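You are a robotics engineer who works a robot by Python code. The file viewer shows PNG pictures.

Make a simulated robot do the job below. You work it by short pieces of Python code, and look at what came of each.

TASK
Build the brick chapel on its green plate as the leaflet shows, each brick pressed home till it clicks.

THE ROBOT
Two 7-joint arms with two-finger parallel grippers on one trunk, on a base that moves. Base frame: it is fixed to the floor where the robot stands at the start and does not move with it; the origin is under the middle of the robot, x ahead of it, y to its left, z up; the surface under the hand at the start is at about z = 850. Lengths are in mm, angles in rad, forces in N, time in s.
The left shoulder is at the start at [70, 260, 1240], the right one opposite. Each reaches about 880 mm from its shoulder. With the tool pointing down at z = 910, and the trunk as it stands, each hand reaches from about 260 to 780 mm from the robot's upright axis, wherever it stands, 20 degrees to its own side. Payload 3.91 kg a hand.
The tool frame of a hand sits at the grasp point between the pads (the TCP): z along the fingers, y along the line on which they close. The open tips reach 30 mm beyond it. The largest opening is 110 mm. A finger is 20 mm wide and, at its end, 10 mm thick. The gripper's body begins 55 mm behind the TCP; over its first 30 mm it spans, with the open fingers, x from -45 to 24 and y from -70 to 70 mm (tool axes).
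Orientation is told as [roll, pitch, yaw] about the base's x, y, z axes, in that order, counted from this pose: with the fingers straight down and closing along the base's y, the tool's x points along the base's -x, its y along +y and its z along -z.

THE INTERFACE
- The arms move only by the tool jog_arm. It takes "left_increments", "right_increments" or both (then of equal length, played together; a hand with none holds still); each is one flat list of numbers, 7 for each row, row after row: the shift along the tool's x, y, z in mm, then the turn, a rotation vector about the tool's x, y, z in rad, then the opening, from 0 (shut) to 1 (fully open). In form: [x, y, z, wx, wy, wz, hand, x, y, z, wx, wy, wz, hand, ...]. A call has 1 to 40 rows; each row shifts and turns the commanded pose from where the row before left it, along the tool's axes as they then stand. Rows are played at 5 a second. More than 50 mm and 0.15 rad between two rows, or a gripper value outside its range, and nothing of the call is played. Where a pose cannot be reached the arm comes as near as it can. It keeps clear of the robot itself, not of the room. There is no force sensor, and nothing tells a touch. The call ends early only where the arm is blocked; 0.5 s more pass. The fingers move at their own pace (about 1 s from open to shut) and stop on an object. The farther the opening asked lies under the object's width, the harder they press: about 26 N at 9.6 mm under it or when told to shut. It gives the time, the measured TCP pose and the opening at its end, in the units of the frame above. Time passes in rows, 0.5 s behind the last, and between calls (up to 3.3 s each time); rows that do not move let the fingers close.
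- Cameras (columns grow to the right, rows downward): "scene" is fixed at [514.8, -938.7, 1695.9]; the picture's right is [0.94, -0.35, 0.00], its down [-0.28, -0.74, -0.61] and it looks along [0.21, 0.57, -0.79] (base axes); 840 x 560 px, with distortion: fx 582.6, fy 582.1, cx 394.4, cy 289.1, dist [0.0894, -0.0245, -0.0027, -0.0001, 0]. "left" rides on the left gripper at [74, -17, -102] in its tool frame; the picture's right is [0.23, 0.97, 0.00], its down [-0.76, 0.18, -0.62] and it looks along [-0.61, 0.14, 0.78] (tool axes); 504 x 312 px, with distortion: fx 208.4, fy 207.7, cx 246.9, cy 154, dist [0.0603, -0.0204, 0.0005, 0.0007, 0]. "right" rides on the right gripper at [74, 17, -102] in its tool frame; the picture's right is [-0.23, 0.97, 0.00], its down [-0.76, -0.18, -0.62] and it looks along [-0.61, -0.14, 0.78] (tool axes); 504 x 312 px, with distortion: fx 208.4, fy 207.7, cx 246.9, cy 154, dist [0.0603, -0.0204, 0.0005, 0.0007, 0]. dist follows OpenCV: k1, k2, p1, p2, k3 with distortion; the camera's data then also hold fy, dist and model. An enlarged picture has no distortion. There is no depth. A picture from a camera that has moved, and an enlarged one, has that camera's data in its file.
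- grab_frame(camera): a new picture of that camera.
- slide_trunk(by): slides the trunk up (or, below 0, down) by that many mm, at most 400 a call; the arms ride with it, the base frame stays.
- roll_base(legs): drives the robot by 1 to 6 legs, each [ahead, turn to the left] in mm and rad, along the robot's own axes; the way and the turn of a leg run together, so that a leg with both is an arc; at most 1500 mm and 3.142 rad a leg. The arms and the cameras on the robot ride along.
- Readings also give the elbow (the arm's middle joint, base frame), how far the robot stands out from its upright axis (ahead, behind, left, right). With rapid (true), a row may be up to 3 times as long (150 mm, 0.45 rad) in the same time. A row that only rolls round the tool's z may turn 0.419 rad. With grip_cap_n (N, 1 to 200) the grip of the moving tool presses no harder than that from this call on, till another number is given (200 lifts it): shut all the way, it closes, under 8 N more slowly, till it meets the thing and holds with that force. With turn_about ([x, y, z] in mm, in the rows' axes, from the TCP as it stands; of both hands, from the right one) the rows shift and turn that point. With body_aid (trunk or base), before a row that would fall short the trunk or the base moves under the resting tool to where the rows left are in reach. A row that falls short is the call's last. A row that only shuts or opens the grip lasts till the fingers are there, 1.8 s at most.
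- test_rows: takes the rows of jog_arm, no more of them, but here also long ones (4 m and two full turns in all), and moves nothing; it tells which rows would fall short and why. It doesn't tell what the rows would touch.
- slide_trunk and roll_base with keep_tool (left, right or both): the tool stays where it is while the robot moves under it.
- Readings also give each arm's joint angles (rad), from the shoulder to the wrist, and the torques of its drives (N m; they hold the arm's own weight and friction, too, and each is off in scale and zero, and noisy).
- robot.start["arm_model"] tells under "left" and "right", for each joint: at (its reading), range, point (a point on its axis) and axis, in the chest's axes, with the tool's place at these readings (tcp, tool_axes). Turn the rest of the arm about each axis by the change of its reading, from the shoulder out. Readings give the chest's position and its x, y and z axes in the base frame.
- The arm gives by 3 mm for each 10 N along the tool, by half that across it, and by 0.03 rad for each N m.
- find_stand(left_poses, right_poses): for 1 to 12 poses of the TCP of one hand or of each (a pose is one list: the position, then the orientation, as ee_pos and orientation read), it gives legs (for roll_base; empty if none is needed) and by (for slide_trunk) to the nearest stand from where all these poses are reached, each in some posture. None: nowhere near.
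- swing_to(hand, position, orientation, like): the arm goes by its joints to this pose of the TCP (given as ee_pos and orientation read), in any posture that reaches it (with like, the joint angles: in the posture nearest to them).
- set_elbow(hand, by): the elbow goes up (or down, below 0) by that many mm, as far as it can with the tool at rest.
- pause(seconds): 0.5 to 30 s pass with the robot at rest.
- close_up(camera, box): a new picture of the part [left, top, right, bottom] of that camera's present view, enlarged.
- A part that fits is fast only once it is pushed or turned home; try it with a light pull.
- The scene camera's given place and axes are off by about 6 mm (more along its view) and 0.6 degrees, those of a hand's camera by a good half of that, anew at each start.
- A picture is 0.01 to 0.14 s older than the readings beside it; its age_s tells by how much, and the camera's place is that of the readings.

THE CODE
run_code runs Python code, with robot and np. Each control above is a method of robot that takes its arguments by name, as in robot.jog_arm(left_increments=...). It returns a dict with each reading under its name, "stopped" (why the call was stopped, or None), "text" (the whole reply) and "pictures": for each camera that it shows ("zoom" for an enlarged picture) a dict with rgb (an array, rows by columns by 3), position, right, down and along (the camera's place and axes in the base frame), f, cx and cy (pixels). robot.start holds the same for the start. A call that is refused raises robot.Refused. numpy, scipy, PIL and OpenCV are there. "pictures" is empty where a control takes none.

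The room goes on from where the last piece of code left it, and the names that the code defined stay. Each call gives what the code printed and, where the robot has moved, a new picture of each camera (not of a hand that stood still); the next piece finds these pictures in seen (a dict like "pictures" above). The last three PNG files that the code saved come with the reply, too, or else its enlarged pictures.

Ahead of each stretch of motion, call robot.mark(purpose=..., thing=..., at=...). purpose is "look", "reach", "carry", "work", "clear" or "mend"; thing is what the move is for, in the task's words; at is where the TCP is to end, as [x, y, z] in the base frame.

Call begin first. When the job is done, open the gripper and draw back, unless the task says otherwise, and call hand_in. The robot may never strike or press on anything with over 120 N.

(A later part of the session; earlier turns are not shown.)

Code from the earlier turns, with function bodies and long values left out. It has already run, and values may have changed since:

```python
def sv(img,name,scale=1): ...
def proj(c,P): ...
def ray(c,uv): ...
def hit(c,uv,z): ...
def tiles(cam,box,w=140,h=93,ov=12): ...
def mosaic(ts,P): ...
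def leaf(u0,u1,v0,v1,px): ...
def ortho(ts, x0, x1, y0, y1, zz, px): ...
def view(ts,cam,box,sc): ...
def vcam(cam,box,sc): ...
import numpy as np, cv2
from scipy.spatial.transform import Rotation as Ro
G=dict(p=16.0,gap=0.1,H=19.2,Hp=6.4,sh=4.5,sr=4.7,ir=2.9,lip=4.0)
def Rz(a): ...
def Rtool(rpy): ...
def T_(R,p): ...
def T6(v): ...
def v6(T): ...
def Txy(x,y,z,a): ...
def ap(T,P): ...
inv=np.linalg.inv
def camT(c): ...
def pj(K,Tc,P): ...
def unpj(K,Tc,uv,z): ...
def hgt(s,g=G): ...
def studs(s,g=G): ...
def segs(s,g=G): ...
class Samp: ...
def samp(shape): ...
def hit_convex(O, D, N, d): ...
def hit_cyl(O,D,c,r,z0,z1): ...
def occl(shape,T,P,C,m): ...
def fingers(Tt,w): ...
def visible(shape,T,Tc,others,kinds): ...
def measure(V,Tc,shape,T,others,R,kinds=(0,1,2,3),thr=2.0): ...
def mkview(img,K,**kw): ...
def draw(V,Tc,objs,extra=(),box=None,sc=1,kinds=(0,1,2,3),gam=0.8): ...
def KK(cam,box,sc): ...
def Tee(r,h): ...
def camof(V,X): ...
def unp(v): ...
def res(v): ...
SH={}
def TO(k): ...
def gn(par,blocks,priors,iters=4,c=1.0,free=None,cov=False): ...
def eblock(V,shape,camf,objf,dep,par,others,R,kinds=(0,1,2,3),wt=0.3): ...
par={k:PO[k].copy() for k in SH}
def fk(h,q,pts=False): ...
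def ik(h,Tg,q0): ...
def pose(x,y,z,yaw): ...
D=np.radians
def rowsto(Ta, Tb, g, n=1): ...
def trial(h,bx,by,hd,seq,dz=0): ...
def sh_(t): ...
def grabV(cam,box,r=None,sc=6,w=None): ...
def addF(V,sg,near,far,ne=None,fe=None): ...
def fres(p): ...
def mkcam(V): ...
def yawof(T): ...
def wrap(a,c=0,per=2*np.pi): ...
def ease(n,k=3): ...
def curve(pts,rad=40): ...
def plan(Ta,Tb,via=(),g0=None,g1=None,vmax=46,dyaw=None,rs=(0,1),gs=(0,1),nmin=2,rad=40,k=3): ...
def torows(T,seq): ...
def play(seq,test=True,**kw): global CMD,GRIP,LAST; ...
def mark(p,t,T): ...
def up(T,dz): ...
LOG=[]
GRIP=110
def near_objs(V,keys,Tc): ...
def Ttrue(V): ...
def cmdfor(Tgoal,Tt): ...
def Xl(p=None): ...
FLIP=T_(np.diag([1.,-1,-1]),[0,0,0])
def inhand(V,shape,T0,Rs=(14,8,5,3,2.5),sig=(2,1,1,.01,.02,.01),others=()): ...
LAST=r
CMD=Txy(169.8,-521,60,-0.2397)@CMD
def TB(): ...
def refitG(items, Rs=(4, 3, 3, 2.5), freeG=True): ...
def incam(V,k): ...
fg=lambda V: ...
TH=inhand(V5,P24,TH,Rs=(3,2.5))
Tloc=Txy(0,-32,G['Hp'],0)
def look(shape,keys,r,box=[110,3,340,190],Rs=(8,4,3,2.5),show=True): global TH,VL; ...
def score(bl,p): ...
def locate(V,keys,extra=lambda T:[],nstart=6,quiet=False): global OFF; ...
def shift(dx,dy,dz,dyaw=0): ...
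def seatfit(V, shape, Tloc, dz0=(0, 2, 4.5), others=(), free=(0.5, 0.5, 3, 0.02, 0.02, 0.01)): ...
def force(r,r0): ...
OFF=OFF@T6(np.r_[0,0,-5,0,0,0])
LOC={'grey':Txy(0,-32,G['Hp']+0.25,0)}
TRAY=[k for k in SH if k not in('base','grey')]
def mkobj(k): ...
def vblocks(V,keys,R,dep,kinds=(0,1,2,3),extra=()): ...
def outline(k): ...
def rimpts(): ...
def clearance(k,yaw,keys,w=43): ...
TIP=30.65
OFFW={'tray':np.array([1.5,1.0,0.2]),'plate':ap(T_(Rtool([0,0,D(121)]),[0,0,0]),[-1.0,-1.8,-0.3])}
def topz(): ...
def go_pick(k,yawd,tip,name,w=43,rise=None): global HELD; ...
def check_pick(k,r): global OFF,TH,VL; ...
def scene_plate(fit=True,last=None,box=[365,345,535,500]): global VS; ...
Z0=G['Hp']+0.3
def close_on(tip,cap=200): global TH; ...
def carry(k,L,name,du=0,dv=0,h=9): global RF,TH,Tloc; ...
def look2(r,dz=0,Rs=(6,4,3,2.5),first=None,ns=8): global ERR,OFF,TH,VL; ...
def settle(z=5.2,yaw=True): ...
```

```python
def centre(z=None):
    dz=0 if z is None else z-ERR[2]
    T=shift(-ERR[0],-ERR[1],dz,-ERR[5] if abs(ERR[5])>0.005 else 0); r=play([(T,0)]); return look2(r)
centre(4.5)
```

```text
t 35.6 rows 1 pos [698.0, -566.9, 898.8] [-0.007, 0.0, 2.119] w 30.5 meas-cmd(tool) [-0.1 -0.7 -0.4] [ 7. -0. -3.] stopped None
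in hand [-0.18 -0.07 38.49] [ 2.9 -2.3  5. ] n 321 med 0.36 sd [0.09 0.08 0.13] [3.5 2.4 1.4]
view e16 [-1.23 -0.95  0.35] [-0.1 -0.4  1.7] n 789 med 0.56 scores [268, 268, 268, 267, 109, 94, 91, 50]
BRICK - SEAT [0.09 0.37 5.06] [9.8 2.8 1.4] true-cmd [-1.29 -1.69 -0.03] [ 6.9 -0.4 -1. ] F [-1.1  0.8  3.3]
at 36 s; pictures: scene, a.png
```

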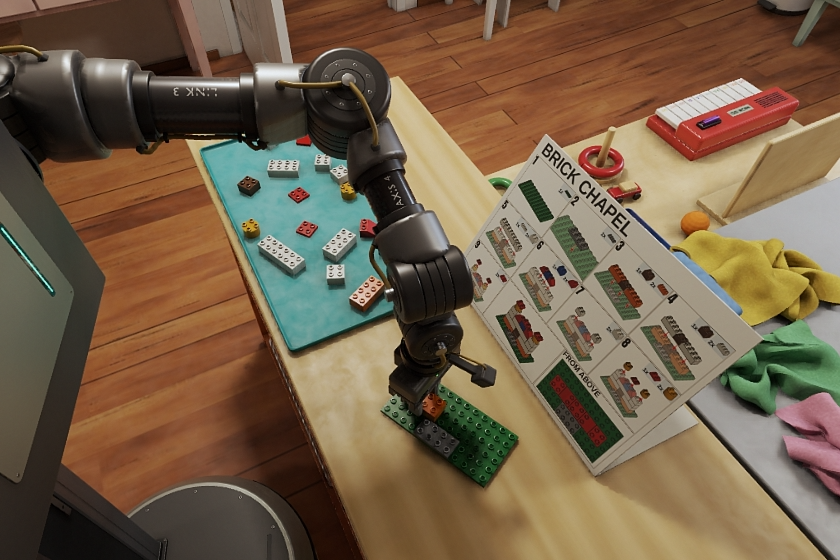

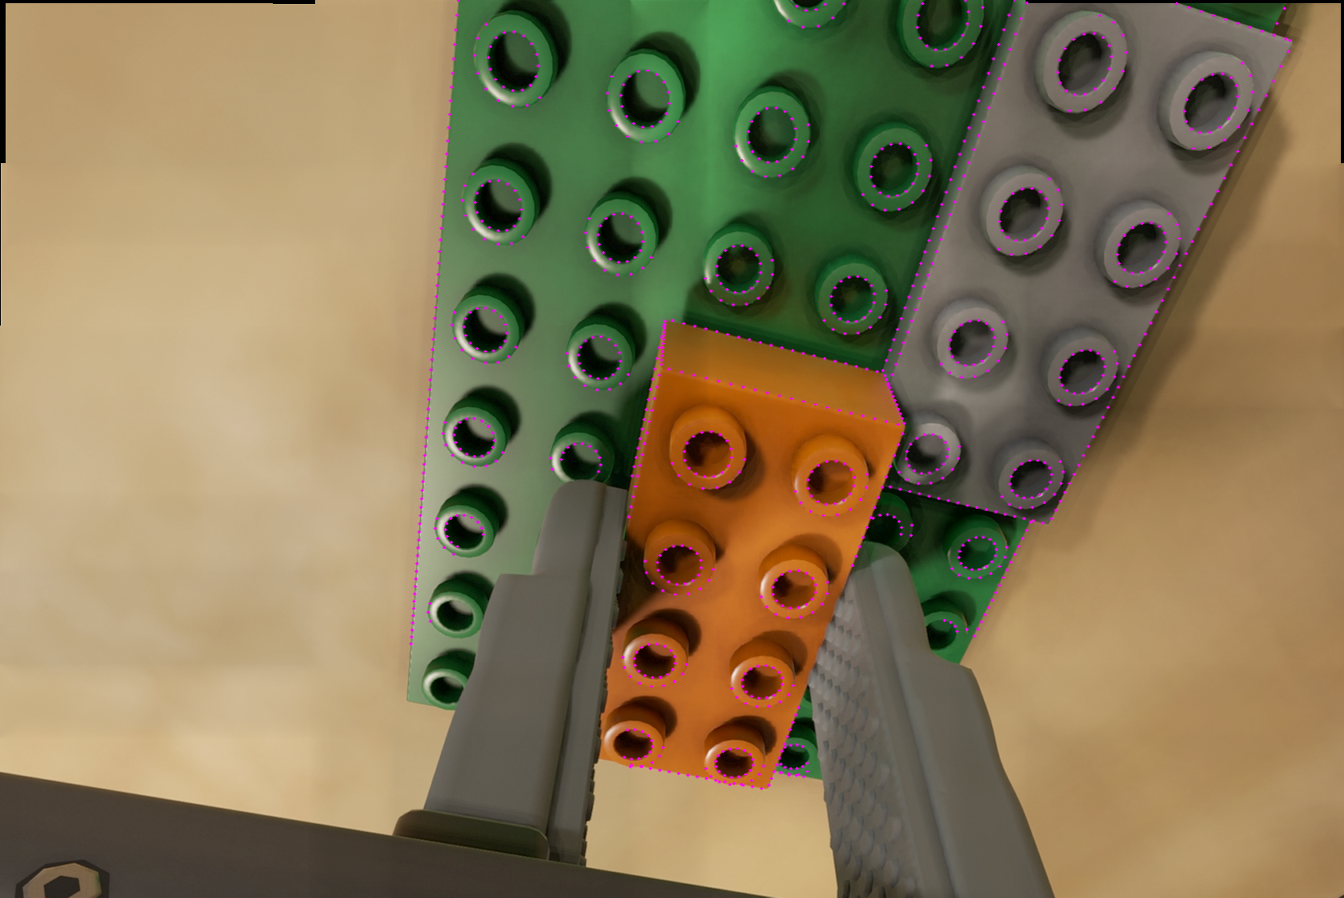

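```python
for i in range(2):
    r=robot.pause(seconds=0.5); print(r['time_s'],r['chest position'],r['left_ee_pos']); look2(r,ns=4)
```

```text
36.1 [170.2, -519.3, 1300.8] [698.1, -566.9, 898.9]
in hand [-0.19 -0.06 38.5 ] [ 2.8 -2.3  5. ] n 318 med 0.36 sd [0.09 0.08 0.13] [3.5 2.4 1.4]
view e17 [-1.24 -0.88  0.42] [-0.1 -0.5  2. ] n 789 med 0.55 scores [269, 269, 104, 47]
BRICK - SEAT [0.13 0.37 5.09] [9.8 2.8 1. ] true-cmd [-1.25 -1.7  -0.07] [ 6.9 -0.5 -0.7] F [-1.3  0.6  1.7]
36.6 [170.2, -519.3, 1300.8] [698.0, -566.9, 898.8]
in hand [-0.17 -0.06 38.48] [ 2.8 -2.2  4.9] n 319 med 0.36 sd [0.09 0.08 0.13] [3.4 2.4 1.4]
view e18 [-1.2  -0.95  0.34] [ 0.1 -0.7  2.2] n 787 med 0.56 scores [269, 269, 268, 106]
BRICK - SEAT [0.12 0.37 5.09] [10.   3.   0.9] true-cmd [-1.27 -1.69 -0.05] [ 7.1 -0.7 -0.5] F [-2.   0.3  3.5]
at 37 s; pictures: scene, a.png
```

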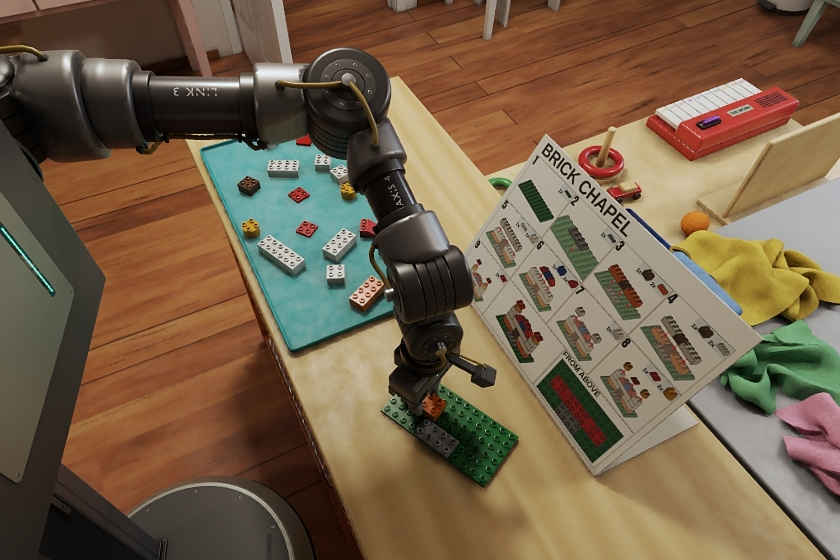

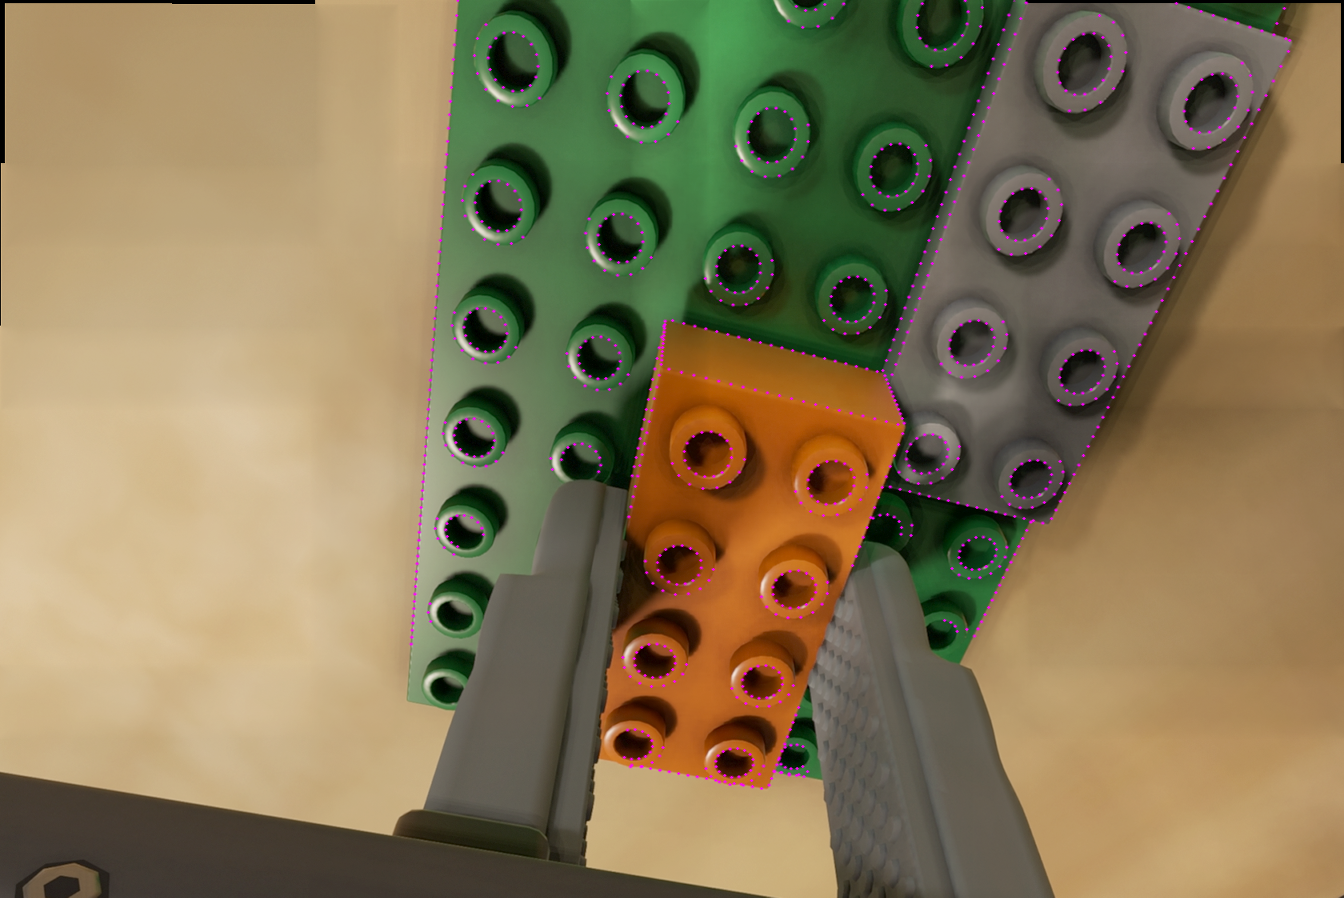

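```python
def press(over=11):
    global TN
    mark('work',NAME,up(Ttrue(VL),-ERR[2]))
    T1=shift(-ERR[0],-ERR[1],0); TN=up(T1,-ERR[2]); z=ERR[2]
    ds=[max(0.3,z-4.6),z-3]+list(np.linspace(z-3,z+over,2+int((over+3)/3.5))[1:])
    r=play([(up(T1,-d),0) for d in ds]+[(up(T1,-ds[-1]),0)])
    return look2(r,dz=-over,Rs=(12,8,5,3,2.5),ns=10)
NAME='orange 2x4 brick'
press(11)
```

```text
t 38.6 rows 8 pos [697.9, -564.8, 893.6] [-0.007, 0.004, 2.115] w 30.5 meas-cmd(tool) [ -1.8  -2.1 -11.3] [7. 4. 1.] stopped None
in hand [-0.29 -0.02 38.44] [-0.  -7.6  4.4] n 319 med 0.35 sd [0.09 0.08 0.13] [3.4 2.3 1.4]
view e19 [0.38 0.37 0.48] [1.9 1.  0.4] n 775 med 0.55 scores [261, 261, 260, 260, 260, 125, 98, 88, 65, 45]
BRICK - SEAT [-0.04  0.09 -0.22] [ 8.9  2.7 -0.7] true-cmd [ -1.4   -1.75 -10.79] [8.9 5.  1.7] F [  0.4  -2.1 -21.9]
at 39 s; pictures: scene, left, a.png
```

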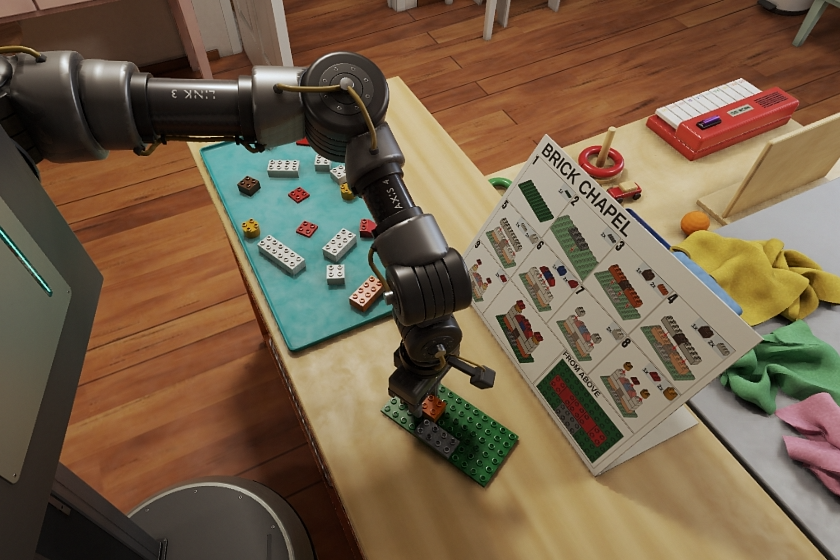

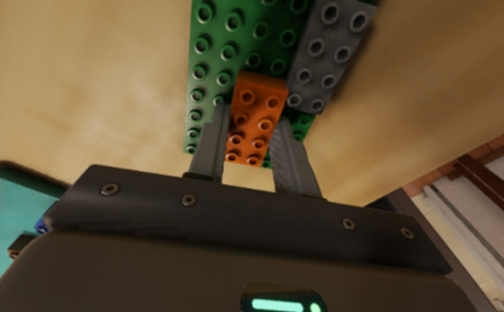

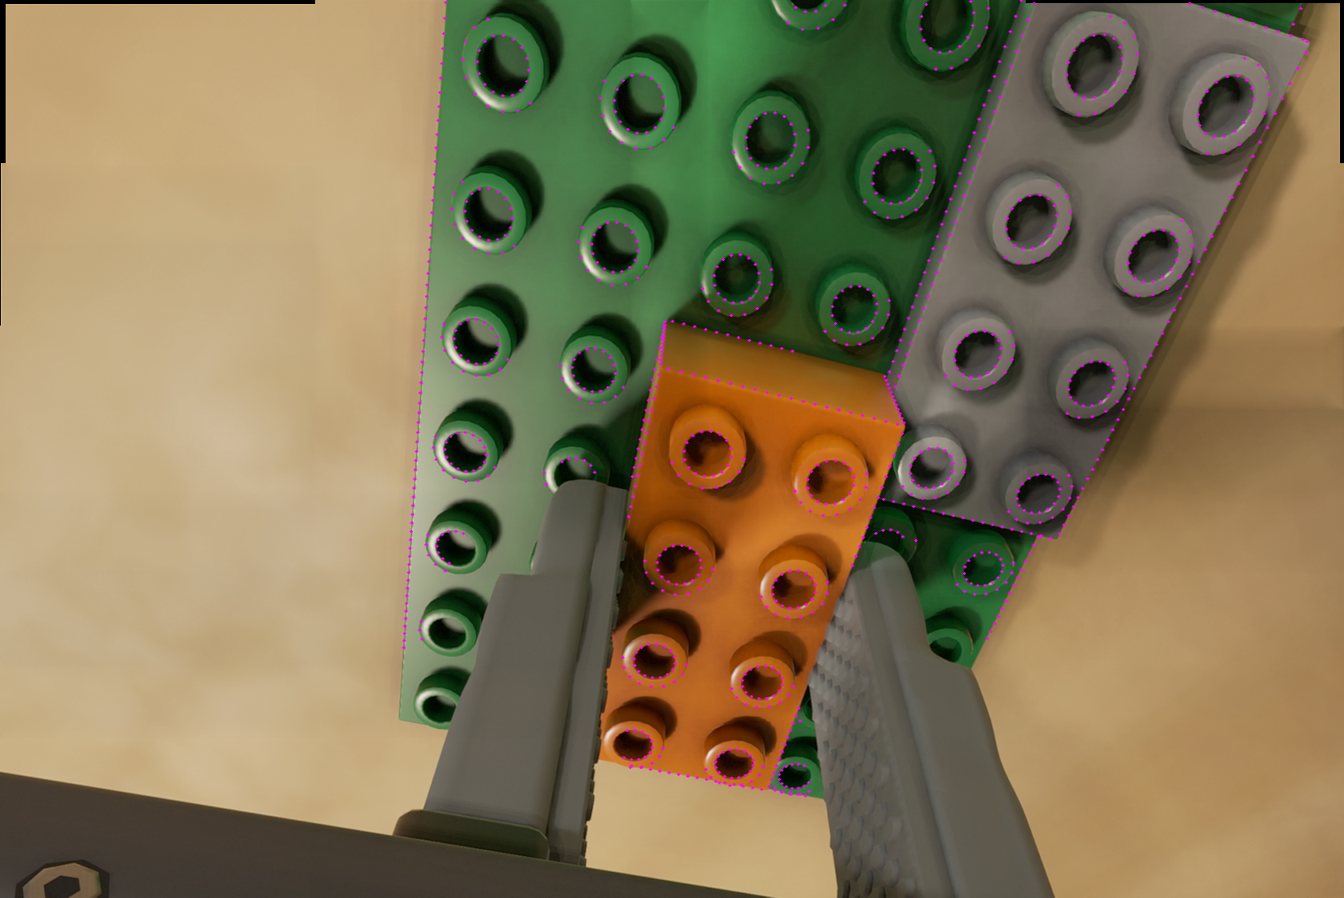

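```python
def pull(h=3.5):
    z0=CMD[2,3]-TN[2,3]
    r=play([(up(TN,z0/2),0),(up(TN,0),0),(up(TN,h),0)])
    print('hand rose by (reading)',round(r['left_ee_pos'][2]-LOG[-2][2]['left_ee_pos'][2],1))
    return look2(r,dz=h-z0,Rs=(8,5,3,2.5),ns=8)
pull()
```

```text
t 39.5 rows 3 pos [695.7, -564.6, 897.6] [-0.004, -0.001, 2.118] w 30.5 meas-cmd(tool) [-3.1 -0.3 -0.8] [ 4. -1. -2.] stopped None
hand rose by (reading) 4.0
in hand [-0.29 -0.01 38.45] [-0.9 -7.4  4.1] n 321 med 0.34 sd [0.09 0.08 0.13] [3.4 2.4 1.4]
view e20 [ 1.76 -1.43  4.44] [4.1 4.7 3.9] n 777 med 0.6 scores [264, 264, 130, 128, 117, 110, 88, 37]
BRICK - SEAT [-0.03  0.09 -0.18] [ 7.2  3.7 -1. ] true-cmd [-1.35 -1.79  3.66] [8.1 3.7 2.2] F [-1.1 -0.2  2.6]
at 39 s; pictures: scene, left, a.png
```

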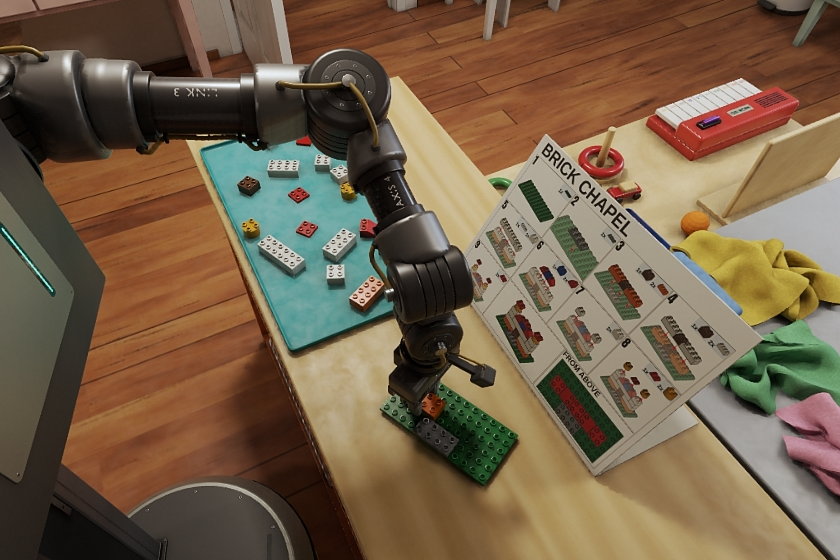

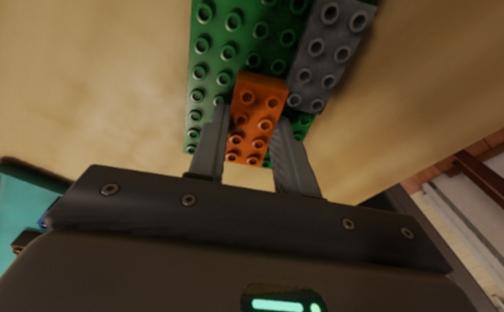

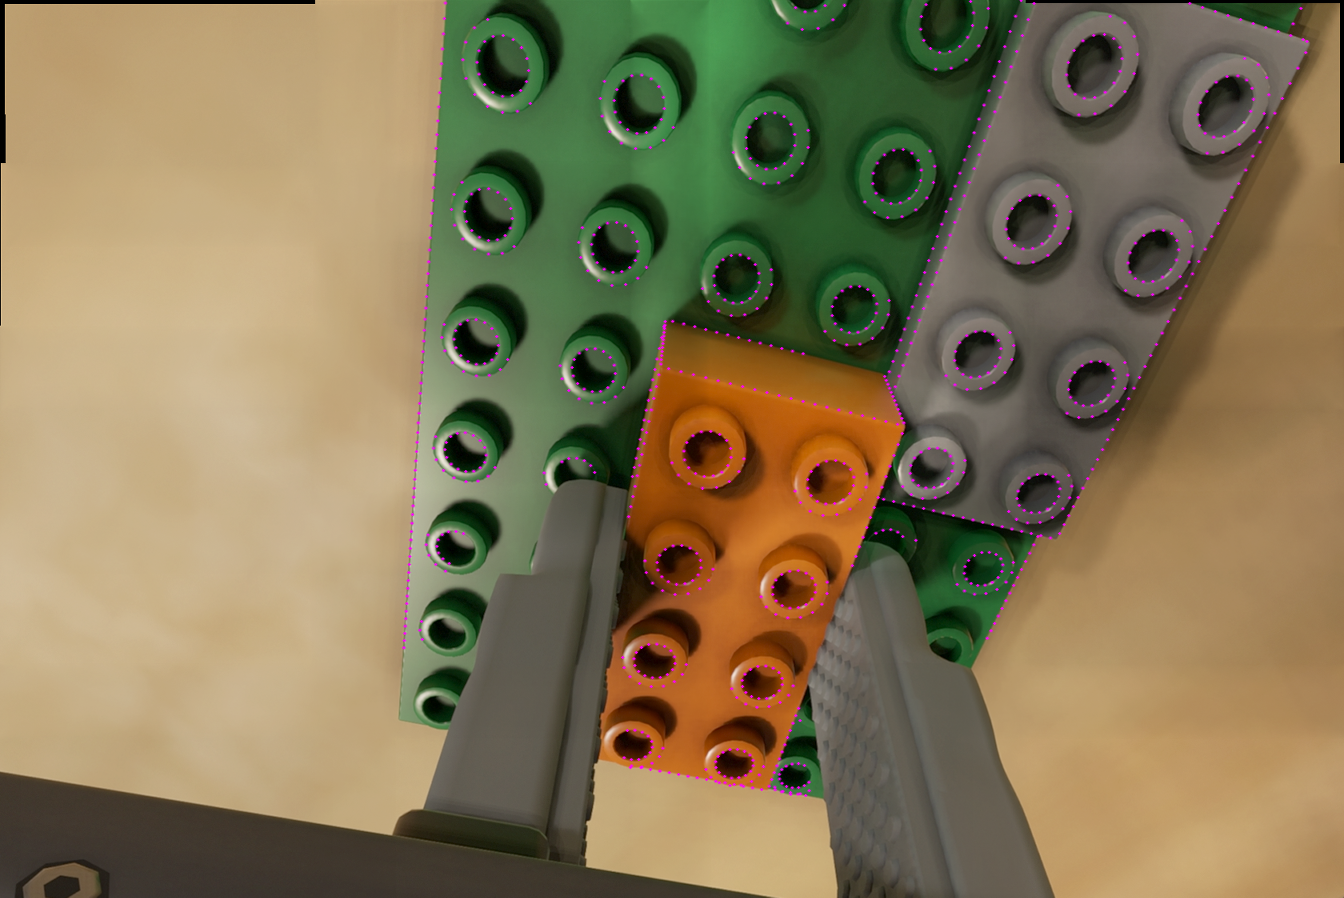

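```python
def release(w=42):
    LOC[HELD]=Tloc.copy()
    mark('clear',NAME,TN)
    play([(up(TN,-0.2),0),(up(TN,-0.2),0),(up(TN,-0.2),w)])
def carry(k,L,name,du=0,dv=0,h=9):
    global Tloc,TH,RF,NAME
    Tloc=L; NAME=name
    V=grabV('left',[190,30,320,190],LAST); TH=inhand(V,SH[k],TH,Rs=(10,6,4,3,2.5))
    assert abs(TH[1,3])<1 and abs(TH[0,3])<3 and 28<LAST['left_grip_width']<32.5
    TRAY.remove(k)
    goal=TB()@T_(np.eye(3),[du,dv,h])@L@inv(TH)
    Tc=pose(*(goal[:3,3]-OFFW['plate']),yawof(goal))
    below=TH[2,3]
    z1=CMD[2,3]+70; z2=max(Tc[2,3]+65,topz()+below+40)
    via=[np.r_[CMD[:2,3],z1],np.r_[Tc[:2,3],z2]]
    Ln=70+np.linalg.norm(via[1]-via[0])+z2-Tc[2,3]
    seq=plan(CMD,Tc,via,0,0,dyaw=wrap(yawof(Tc),D(165))-wrap(yawof(CMD),D(165)),rs=(40/Ln,1-(z2-Tc[2,3])*0.8/Ln),k=4,rad=32)
    seq=seq[:-1]+[(up(Tc,1.5),0),(Tc,0),(Tc,0)]
    mark('carry',name,TB()@L@inv(TH)); RF=play(seq)
    v=look2(RF); ow=Ttrue(VL)[:3,3]-CMD[:3,3]; print('offw',ow.round(2)); OFFW['plate']=0.4*OFFW['plate']+0.6*ow
    return v
Z0=G['Hp']+0.12; Tloc=Txy(-48,0,Z0,0)
release()
go_pick('br2',114,12.0,'brown 2x2 brick')
scene_plate(last='or1')
```

```text
t 40.6 rows 3 pos [696.2, -565.7, 894.0] [-0.005, 0.0, 2.118] w 41.4 meas-cmd(tool) [-1.9 -0.2 -0.9] [ 5. -0. -2.] stopped None
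t 43.7 rows 13 pos [758.3, -252.0, 897.8] [-0.002, -0.001, 1.997] w 42.1 meas-cmd(tool) [-1.6 -1.5 -1.9] [ 2. -1. -7.] stopped None
view e21 [-0.4  -0.3   0.02] [1.6 0.6 1.4] n 714 med 0.48 scores [320, 320, 319, 319, 319, 75]
in hand [ 0.52  0.57 43.91] [-2.9  1.4  2.4] n 250 med 0.55 sd [0.11 0.05 0.16] [2.5 2.5 2.3]
offw [0.79 2.54 1.89] tip over floor 13.26
plate [ 722.749 -605.293   -1.027] moved [0.076 0.992 0.003] med 0.27
piece - seat [-0.03 -0.02 -0.01] [ 0.2 -0.9  0.2] score 220 sd z 0.23
at 44 s; pictures: scene, left, a.png, b.png
```

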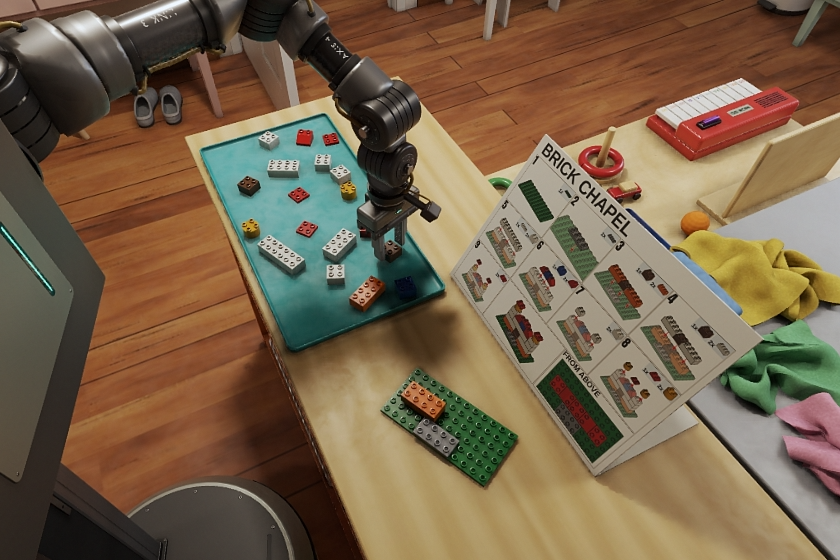

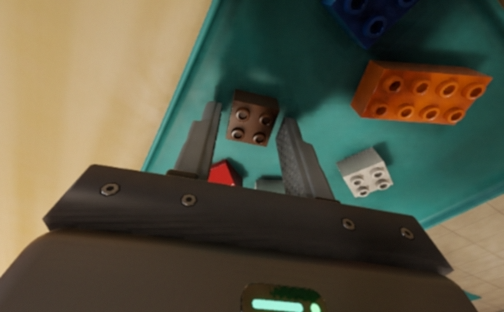

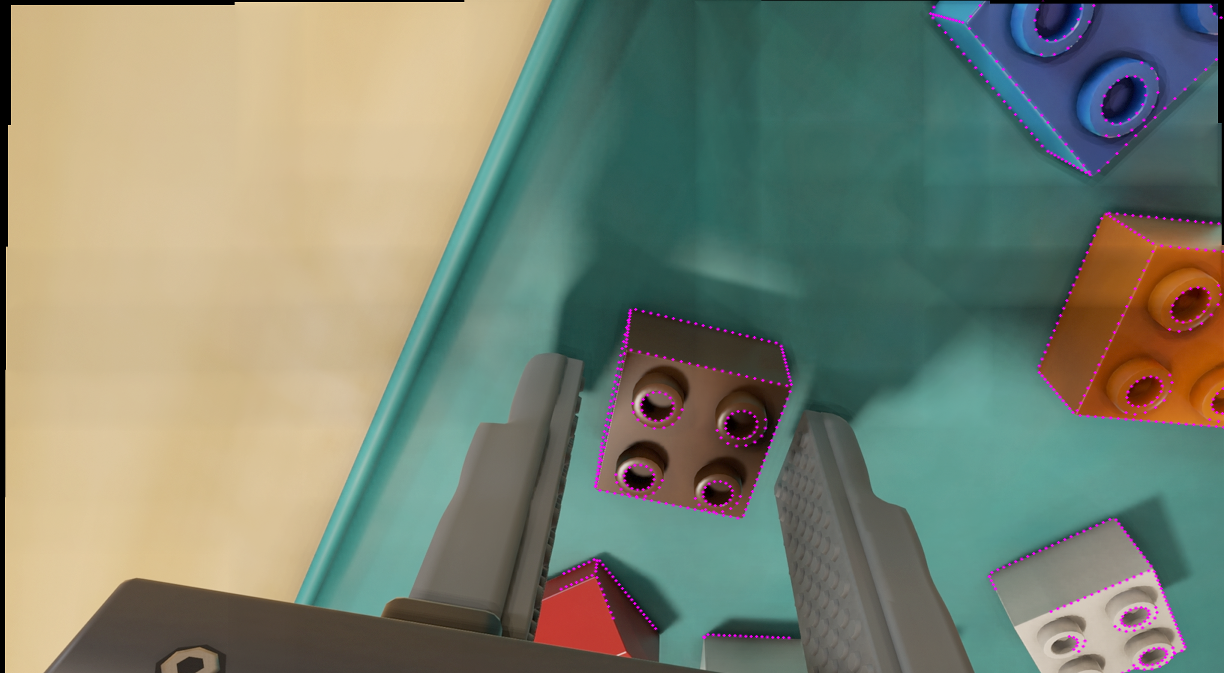

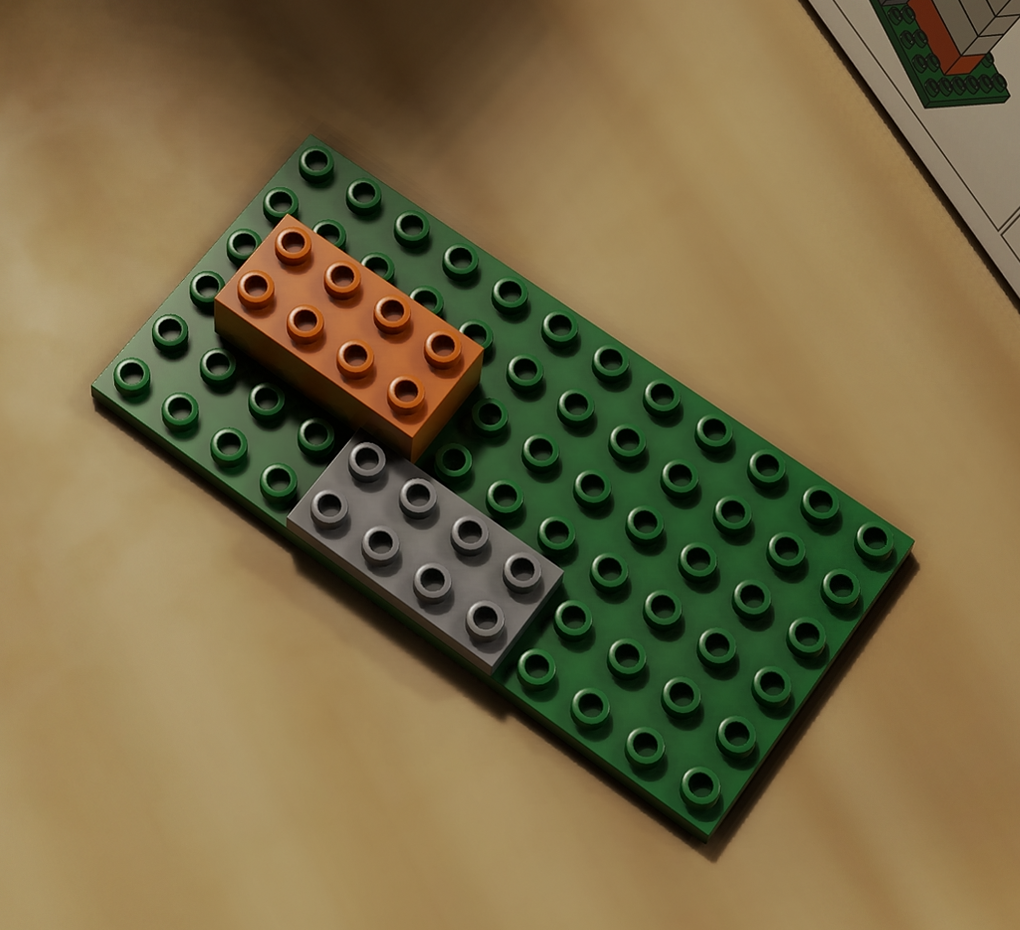

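```python
close_on(12.5)
carry('br2',Txy(0,0,Z0,0),'brown 2x2 brick',du=2.5,h=9)
print('tip over bottom',TH[2,3]-TIP)
```

```text
t 44.9 rows 2 pos [755.9, -251.4, 897.6] [-0.002, -0.001, 1.997] w 30.7 meas-cmd(tool) [-3.6 -0.1 -2.5] [ 2. -1. -7.] stopped None
in hand [ 0.57  0.04 43.39] [-2.2  0.1  1.8] n 190 med 0.47 sd [0.16 0.11 0.24] [4.8 4.6 3.9]
t 48.3 rows 16 pos [722.4, -607.2, 905.9] [-0.003, 0.002, 2.119] w 30.7 meas-cmd(tool) [-1.2 -0.4  0.9] [ 3.  2. -3.] stopped None
in hand [ 0.57  0.06 43.24] [-4.6 -0.8  5.3] n 193 med 0.35 sd [0.14 0.11 0.22] [4.8 4.  3.7]
view e22 [-0.64 -1.09  0.72] [-1.7  1.6 -0.7] n 989 med 0.42 scores [354, 354, 352, 191, 190, 134, 95, 57]
BRICK - SEAT [ 1.54 -0.2   7.22] [-3.3 -2.8  0.1] true-cmd [-1.87 -1.52  1.58] [ 1.3  3.6 -3.6] F [0. 0. 0.]
offw [ 0.33  2.39 -1.58]
tip over bottom 12.585823375674096
at 48 s; pictures: scene, left, a.png
```

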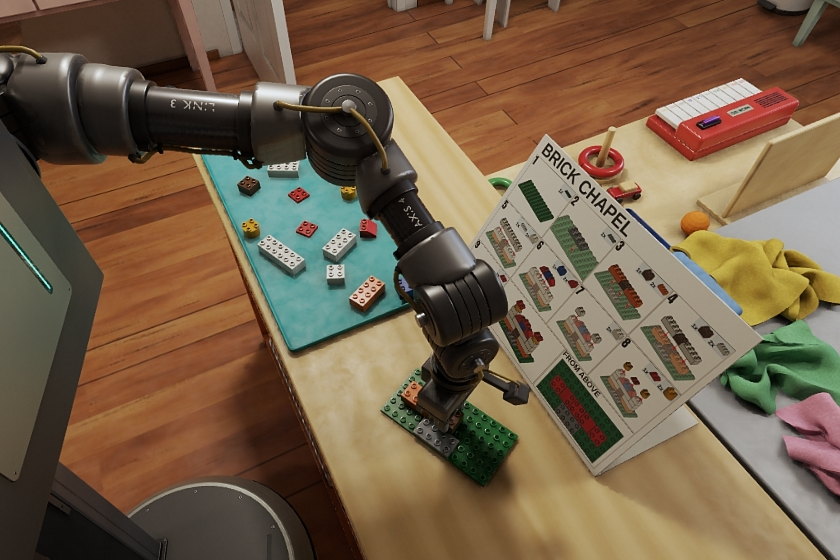

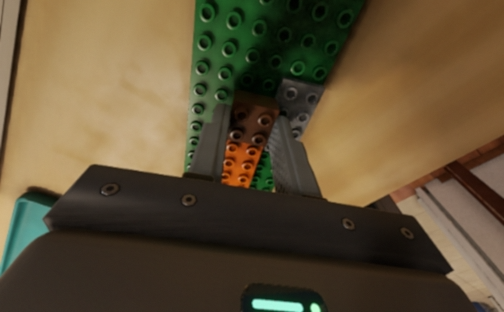

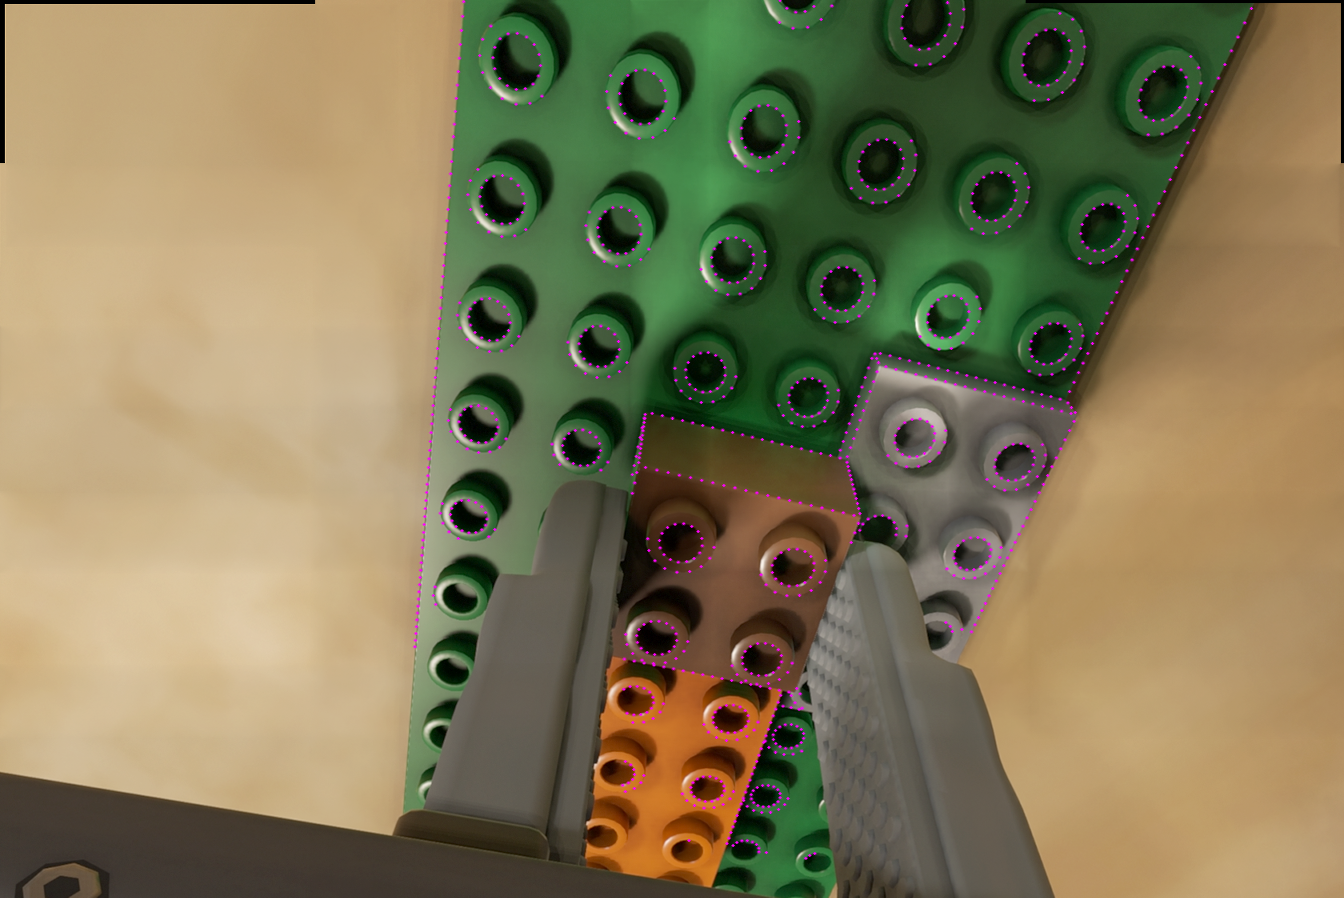

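```python
def centre(z=None,du=0.0):
    dz=0 if z is None else z-ERR[2]
    dy=-ERR[5] if abs(ERR[5])*SH[HELD][1]*8>0.2 else 0
    T=shift(du-ERR[0],-ERR[1],dz,dy); r=play([(T,0),(T,0)]); return look2(r)
centre(6.0,0.1)
if abs(ERR[0])<0.5 and abs(ERR[1])<0.5: press(9)
```

```text
t 48.7 rows 2 pos [721.8, -604.7, 905.4] [-0.003, 0.002, 2.119] w 30.7 meas-cmd(tool) [-2.2 -1.   0.1] [ 3.  2. -3.] stopped None
in hand [ 0.61  0.02 43.21] [-3.4 -1.   6.1] n 193 med 0.35 sd [0.14 0.11 0.22] [4.8 4.  3.6]
view e23 [-0.06 -1.3   0.41] [-1.1  1.7 -1.3] n 1006 med 0.44 scores [362, 362, 362, 362, 215, 112, 57, 33]
BRICK - SEAT [-0.29  0.86  7.07] [-1.5 -2.7 -0. ] true-cmd [-2.31 -2.31  0.55] [ 1.9  3.7 -4.3] F [-1.2  1.   1.2]
at 49 s; pictures: scene, a.png
```

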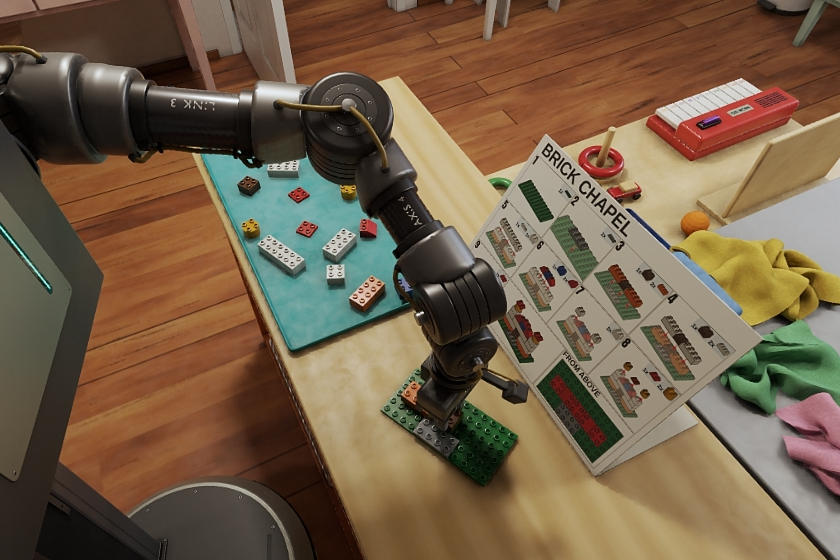

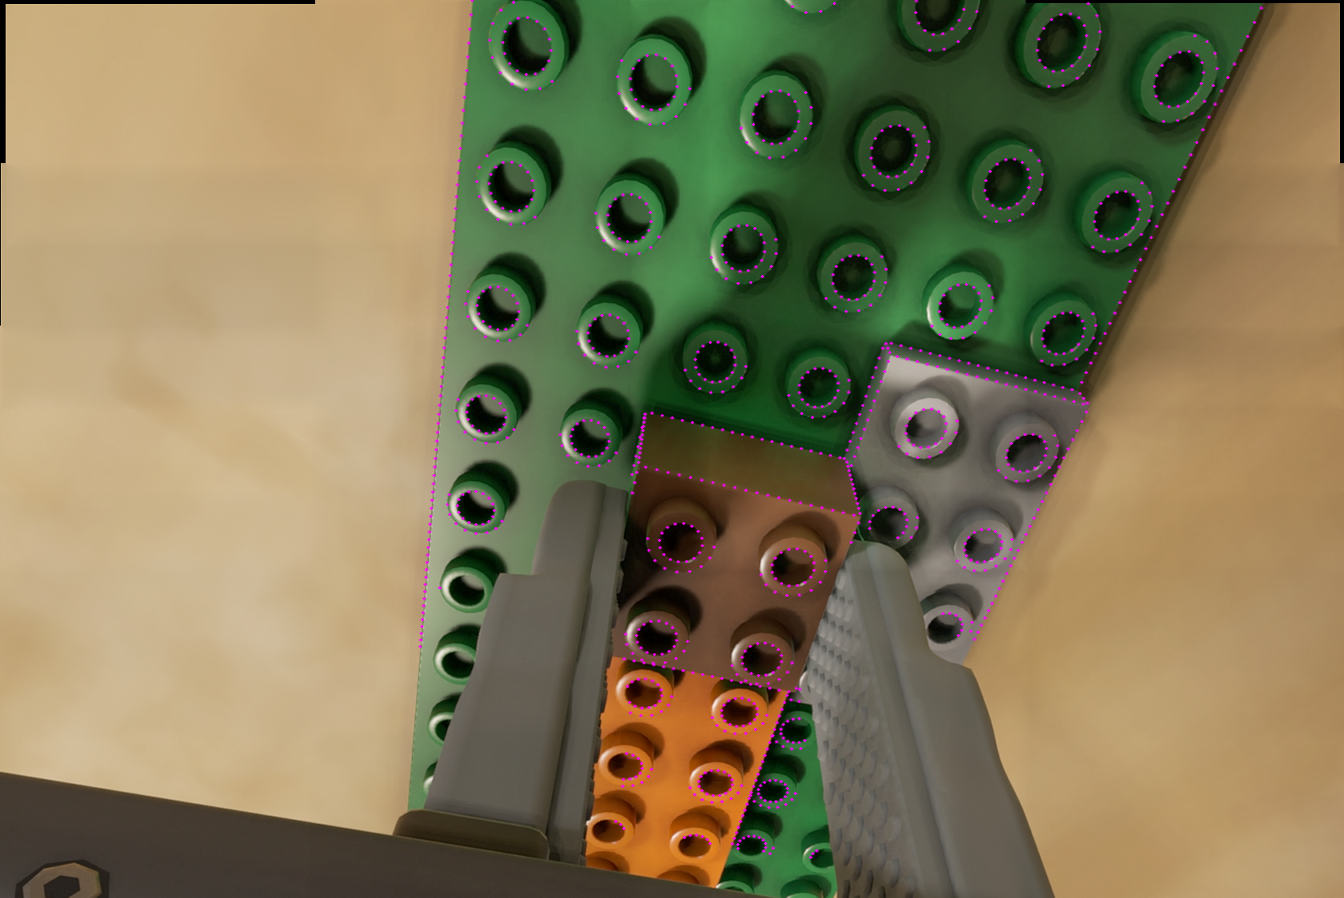

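```python
r=robot.pause(seconds=0.6); look2(r,ns=4)
if abs(ERR[0])<1 and abs(ERR[1])<1.2:
    press(9)
```

```text
in hand [ 0.61  0.01 43.19] [-2.3 -1.1  6.3] n 192 med 0.38 sd [0.14 0.11 0.22] [4.8 4.  3.7]
view e24 [-0.11 -1.37  0.46] [-1.3  1.7 -1.1] n 1005 med 0.42 scores [364, 363, 225, 127]
BRICK - SEAT [-0.38  1.07  7.04] [-0.7 -2.6 -0.4] true-cmd [-2.39 -2.52  0.59] [ 1.7  3.7 -4.1] F [-0.4 -0.   1.2]
t 50.8 rows 7 pos [721.8, -605.9, 898.3] [-0.003, 0.004, 2.119] w 30.7 meas-cmd(tool) [-1.6 -1.5 -8.8] [ 3.  4. -3.] stopped None
in hand [ 0.65 -0.19 42.11] [ -3.3 -18.6   4.6] n 189 med 0.84 sd [0.21 0.13 0.27] [5.4 5.2 4.6]
view e25 [-0.85 -1.06  0.55] [-0.2  2.4  0.1] n 952 med 0.43 scores [352, 351, 350, 348, 328, 168, 161, 129, 103, 102]
BRICK - SEAT [0.09 0.24 0.93] [-0.5 12.2  0.1] true-cmd [-2.44 -2.53 -8.26] [ 2.8  6.4 -2.9] F [ -1.    0.4 -17.5]
at 51 s; pictures: scene, left, a.png
```

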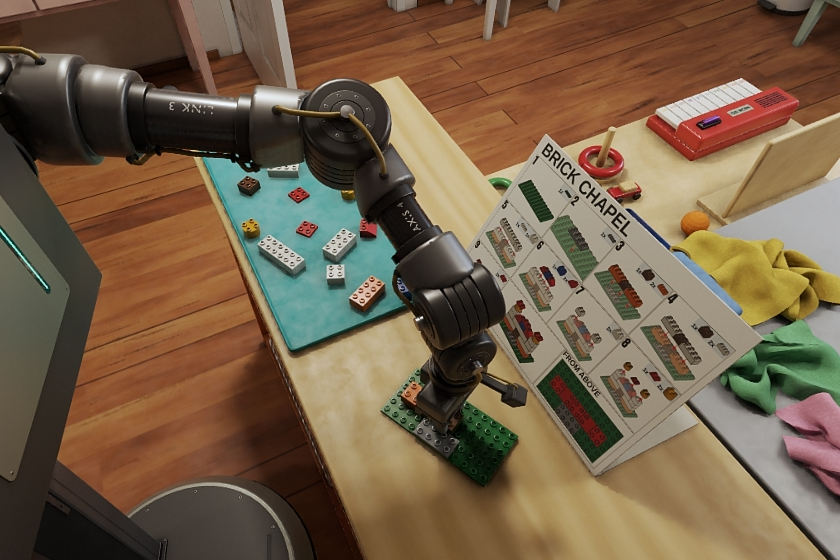

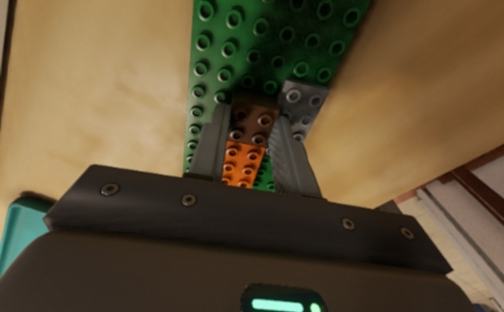

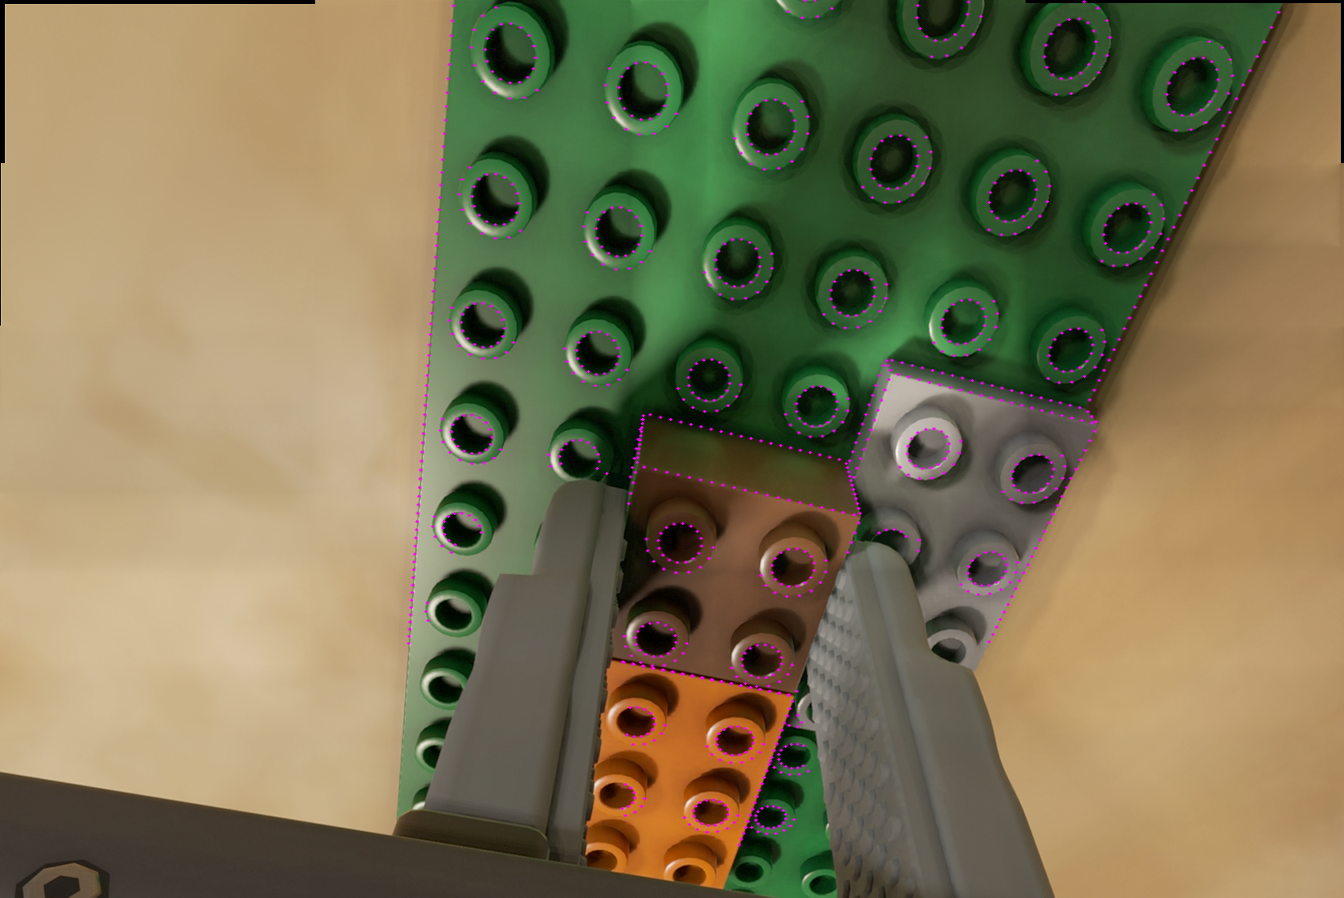

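```python
def inhand(V,shape,T0,Rs=(14,8,5,3,2.5),sig=(2,1,1,.006,.015,.008),others=(),quiet=False):
    Xc=Xl(); objf=lambda p:T0@T6(p['h']); ex=fingers(np.eye(4),V['w'])+list(others); best=None
    for RR,s0 in [((3,2.5,2.5),np.zeros(6)),(Rs,np.zeros(6))]+[((5,3,2.5),np.r_[dx,0,dz,0,0,0]) for dx,dz in ((.6,0),(-.6,0),(0,.8),(0,-.8),(.5,-.9),(-.5,.9))]:
        p={'h':s0.astype(float)}
        for R in RR:
            b=eblock(V,shape,lambda p:Xc,objf,['h'],p,ex,R,(0,1,2,3))
            sd=gn(p,[b],{'h':(0,sig)},3,R/3.2,cov=True)
        sc=score([b],p)-0.5*((p['h']/sig)**2).sum()*0.3
        if best is None or sc>best[0]: best=(sc,p,b,sd)
    sc,p,b,sd=best
    T=objf(p); r=b[0](p); v=v6(T@inv(FLIP)); print('in hand',v[:3].round(2),(v[3:]*1000).round(1),'n',len(r),'med',np.median(abs(r)).round(2),'score',int(sc))
    return T
TH=T6(np.r_[0.61,0.02,43.2,-0.002,-0.001,0.006])@FLIP
look2(LAST,ns=3)
if abs(ERR[2])<0.5: pull(3)
```

```text
in hand [ 0.5  -0.01 43.24] [-1.7 -4.7  6.4] n 194 med 0.36 score 80
view e26 [-0.85 -1.06  0.55] [-0.3  2.4  0. ] n 950 med 0.44 scores [351, 351, 351]
BRICK - SEAT [-0.04  0.06 -0.21] [ 1.1 -1.8 -1.7] true-cmd [-2.45 -2.53 -8.25] [ 2.8  6.4 -2.9] F [ -1.    0.4 -17.5]
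t 51.9 rows 3 pos [721.2, -606.8, 901.6] [-0.003, 0.002, 2.119] w 30.7 meas-cmd(tool) [-1.1 -0.5 -0.1] [ 3.  2. -3.] stopped None
hand rose by (reading) 3.3
in hand [ 0.5  -0.02 43.19] [-1.4 -5.   6.5] n 193 med 0.34 score 79
view e27 [-1.27 -2.05  3.86] [-0.6  3.9  0.1] n 951 med 0.43 scores [350, 350, 350, 346, 171, 118, 115, 103]
BRICK - SEAT [-0.03  0.07 -0.16] [ 1.1 -0.9 -1.8] true-cmd [-2.41 -2.54  3.75] [ 2.4  5.9 -2.9] F [-0.6 -0.5  2.3]
at 52 s; pictures: scene, left, a.png
```

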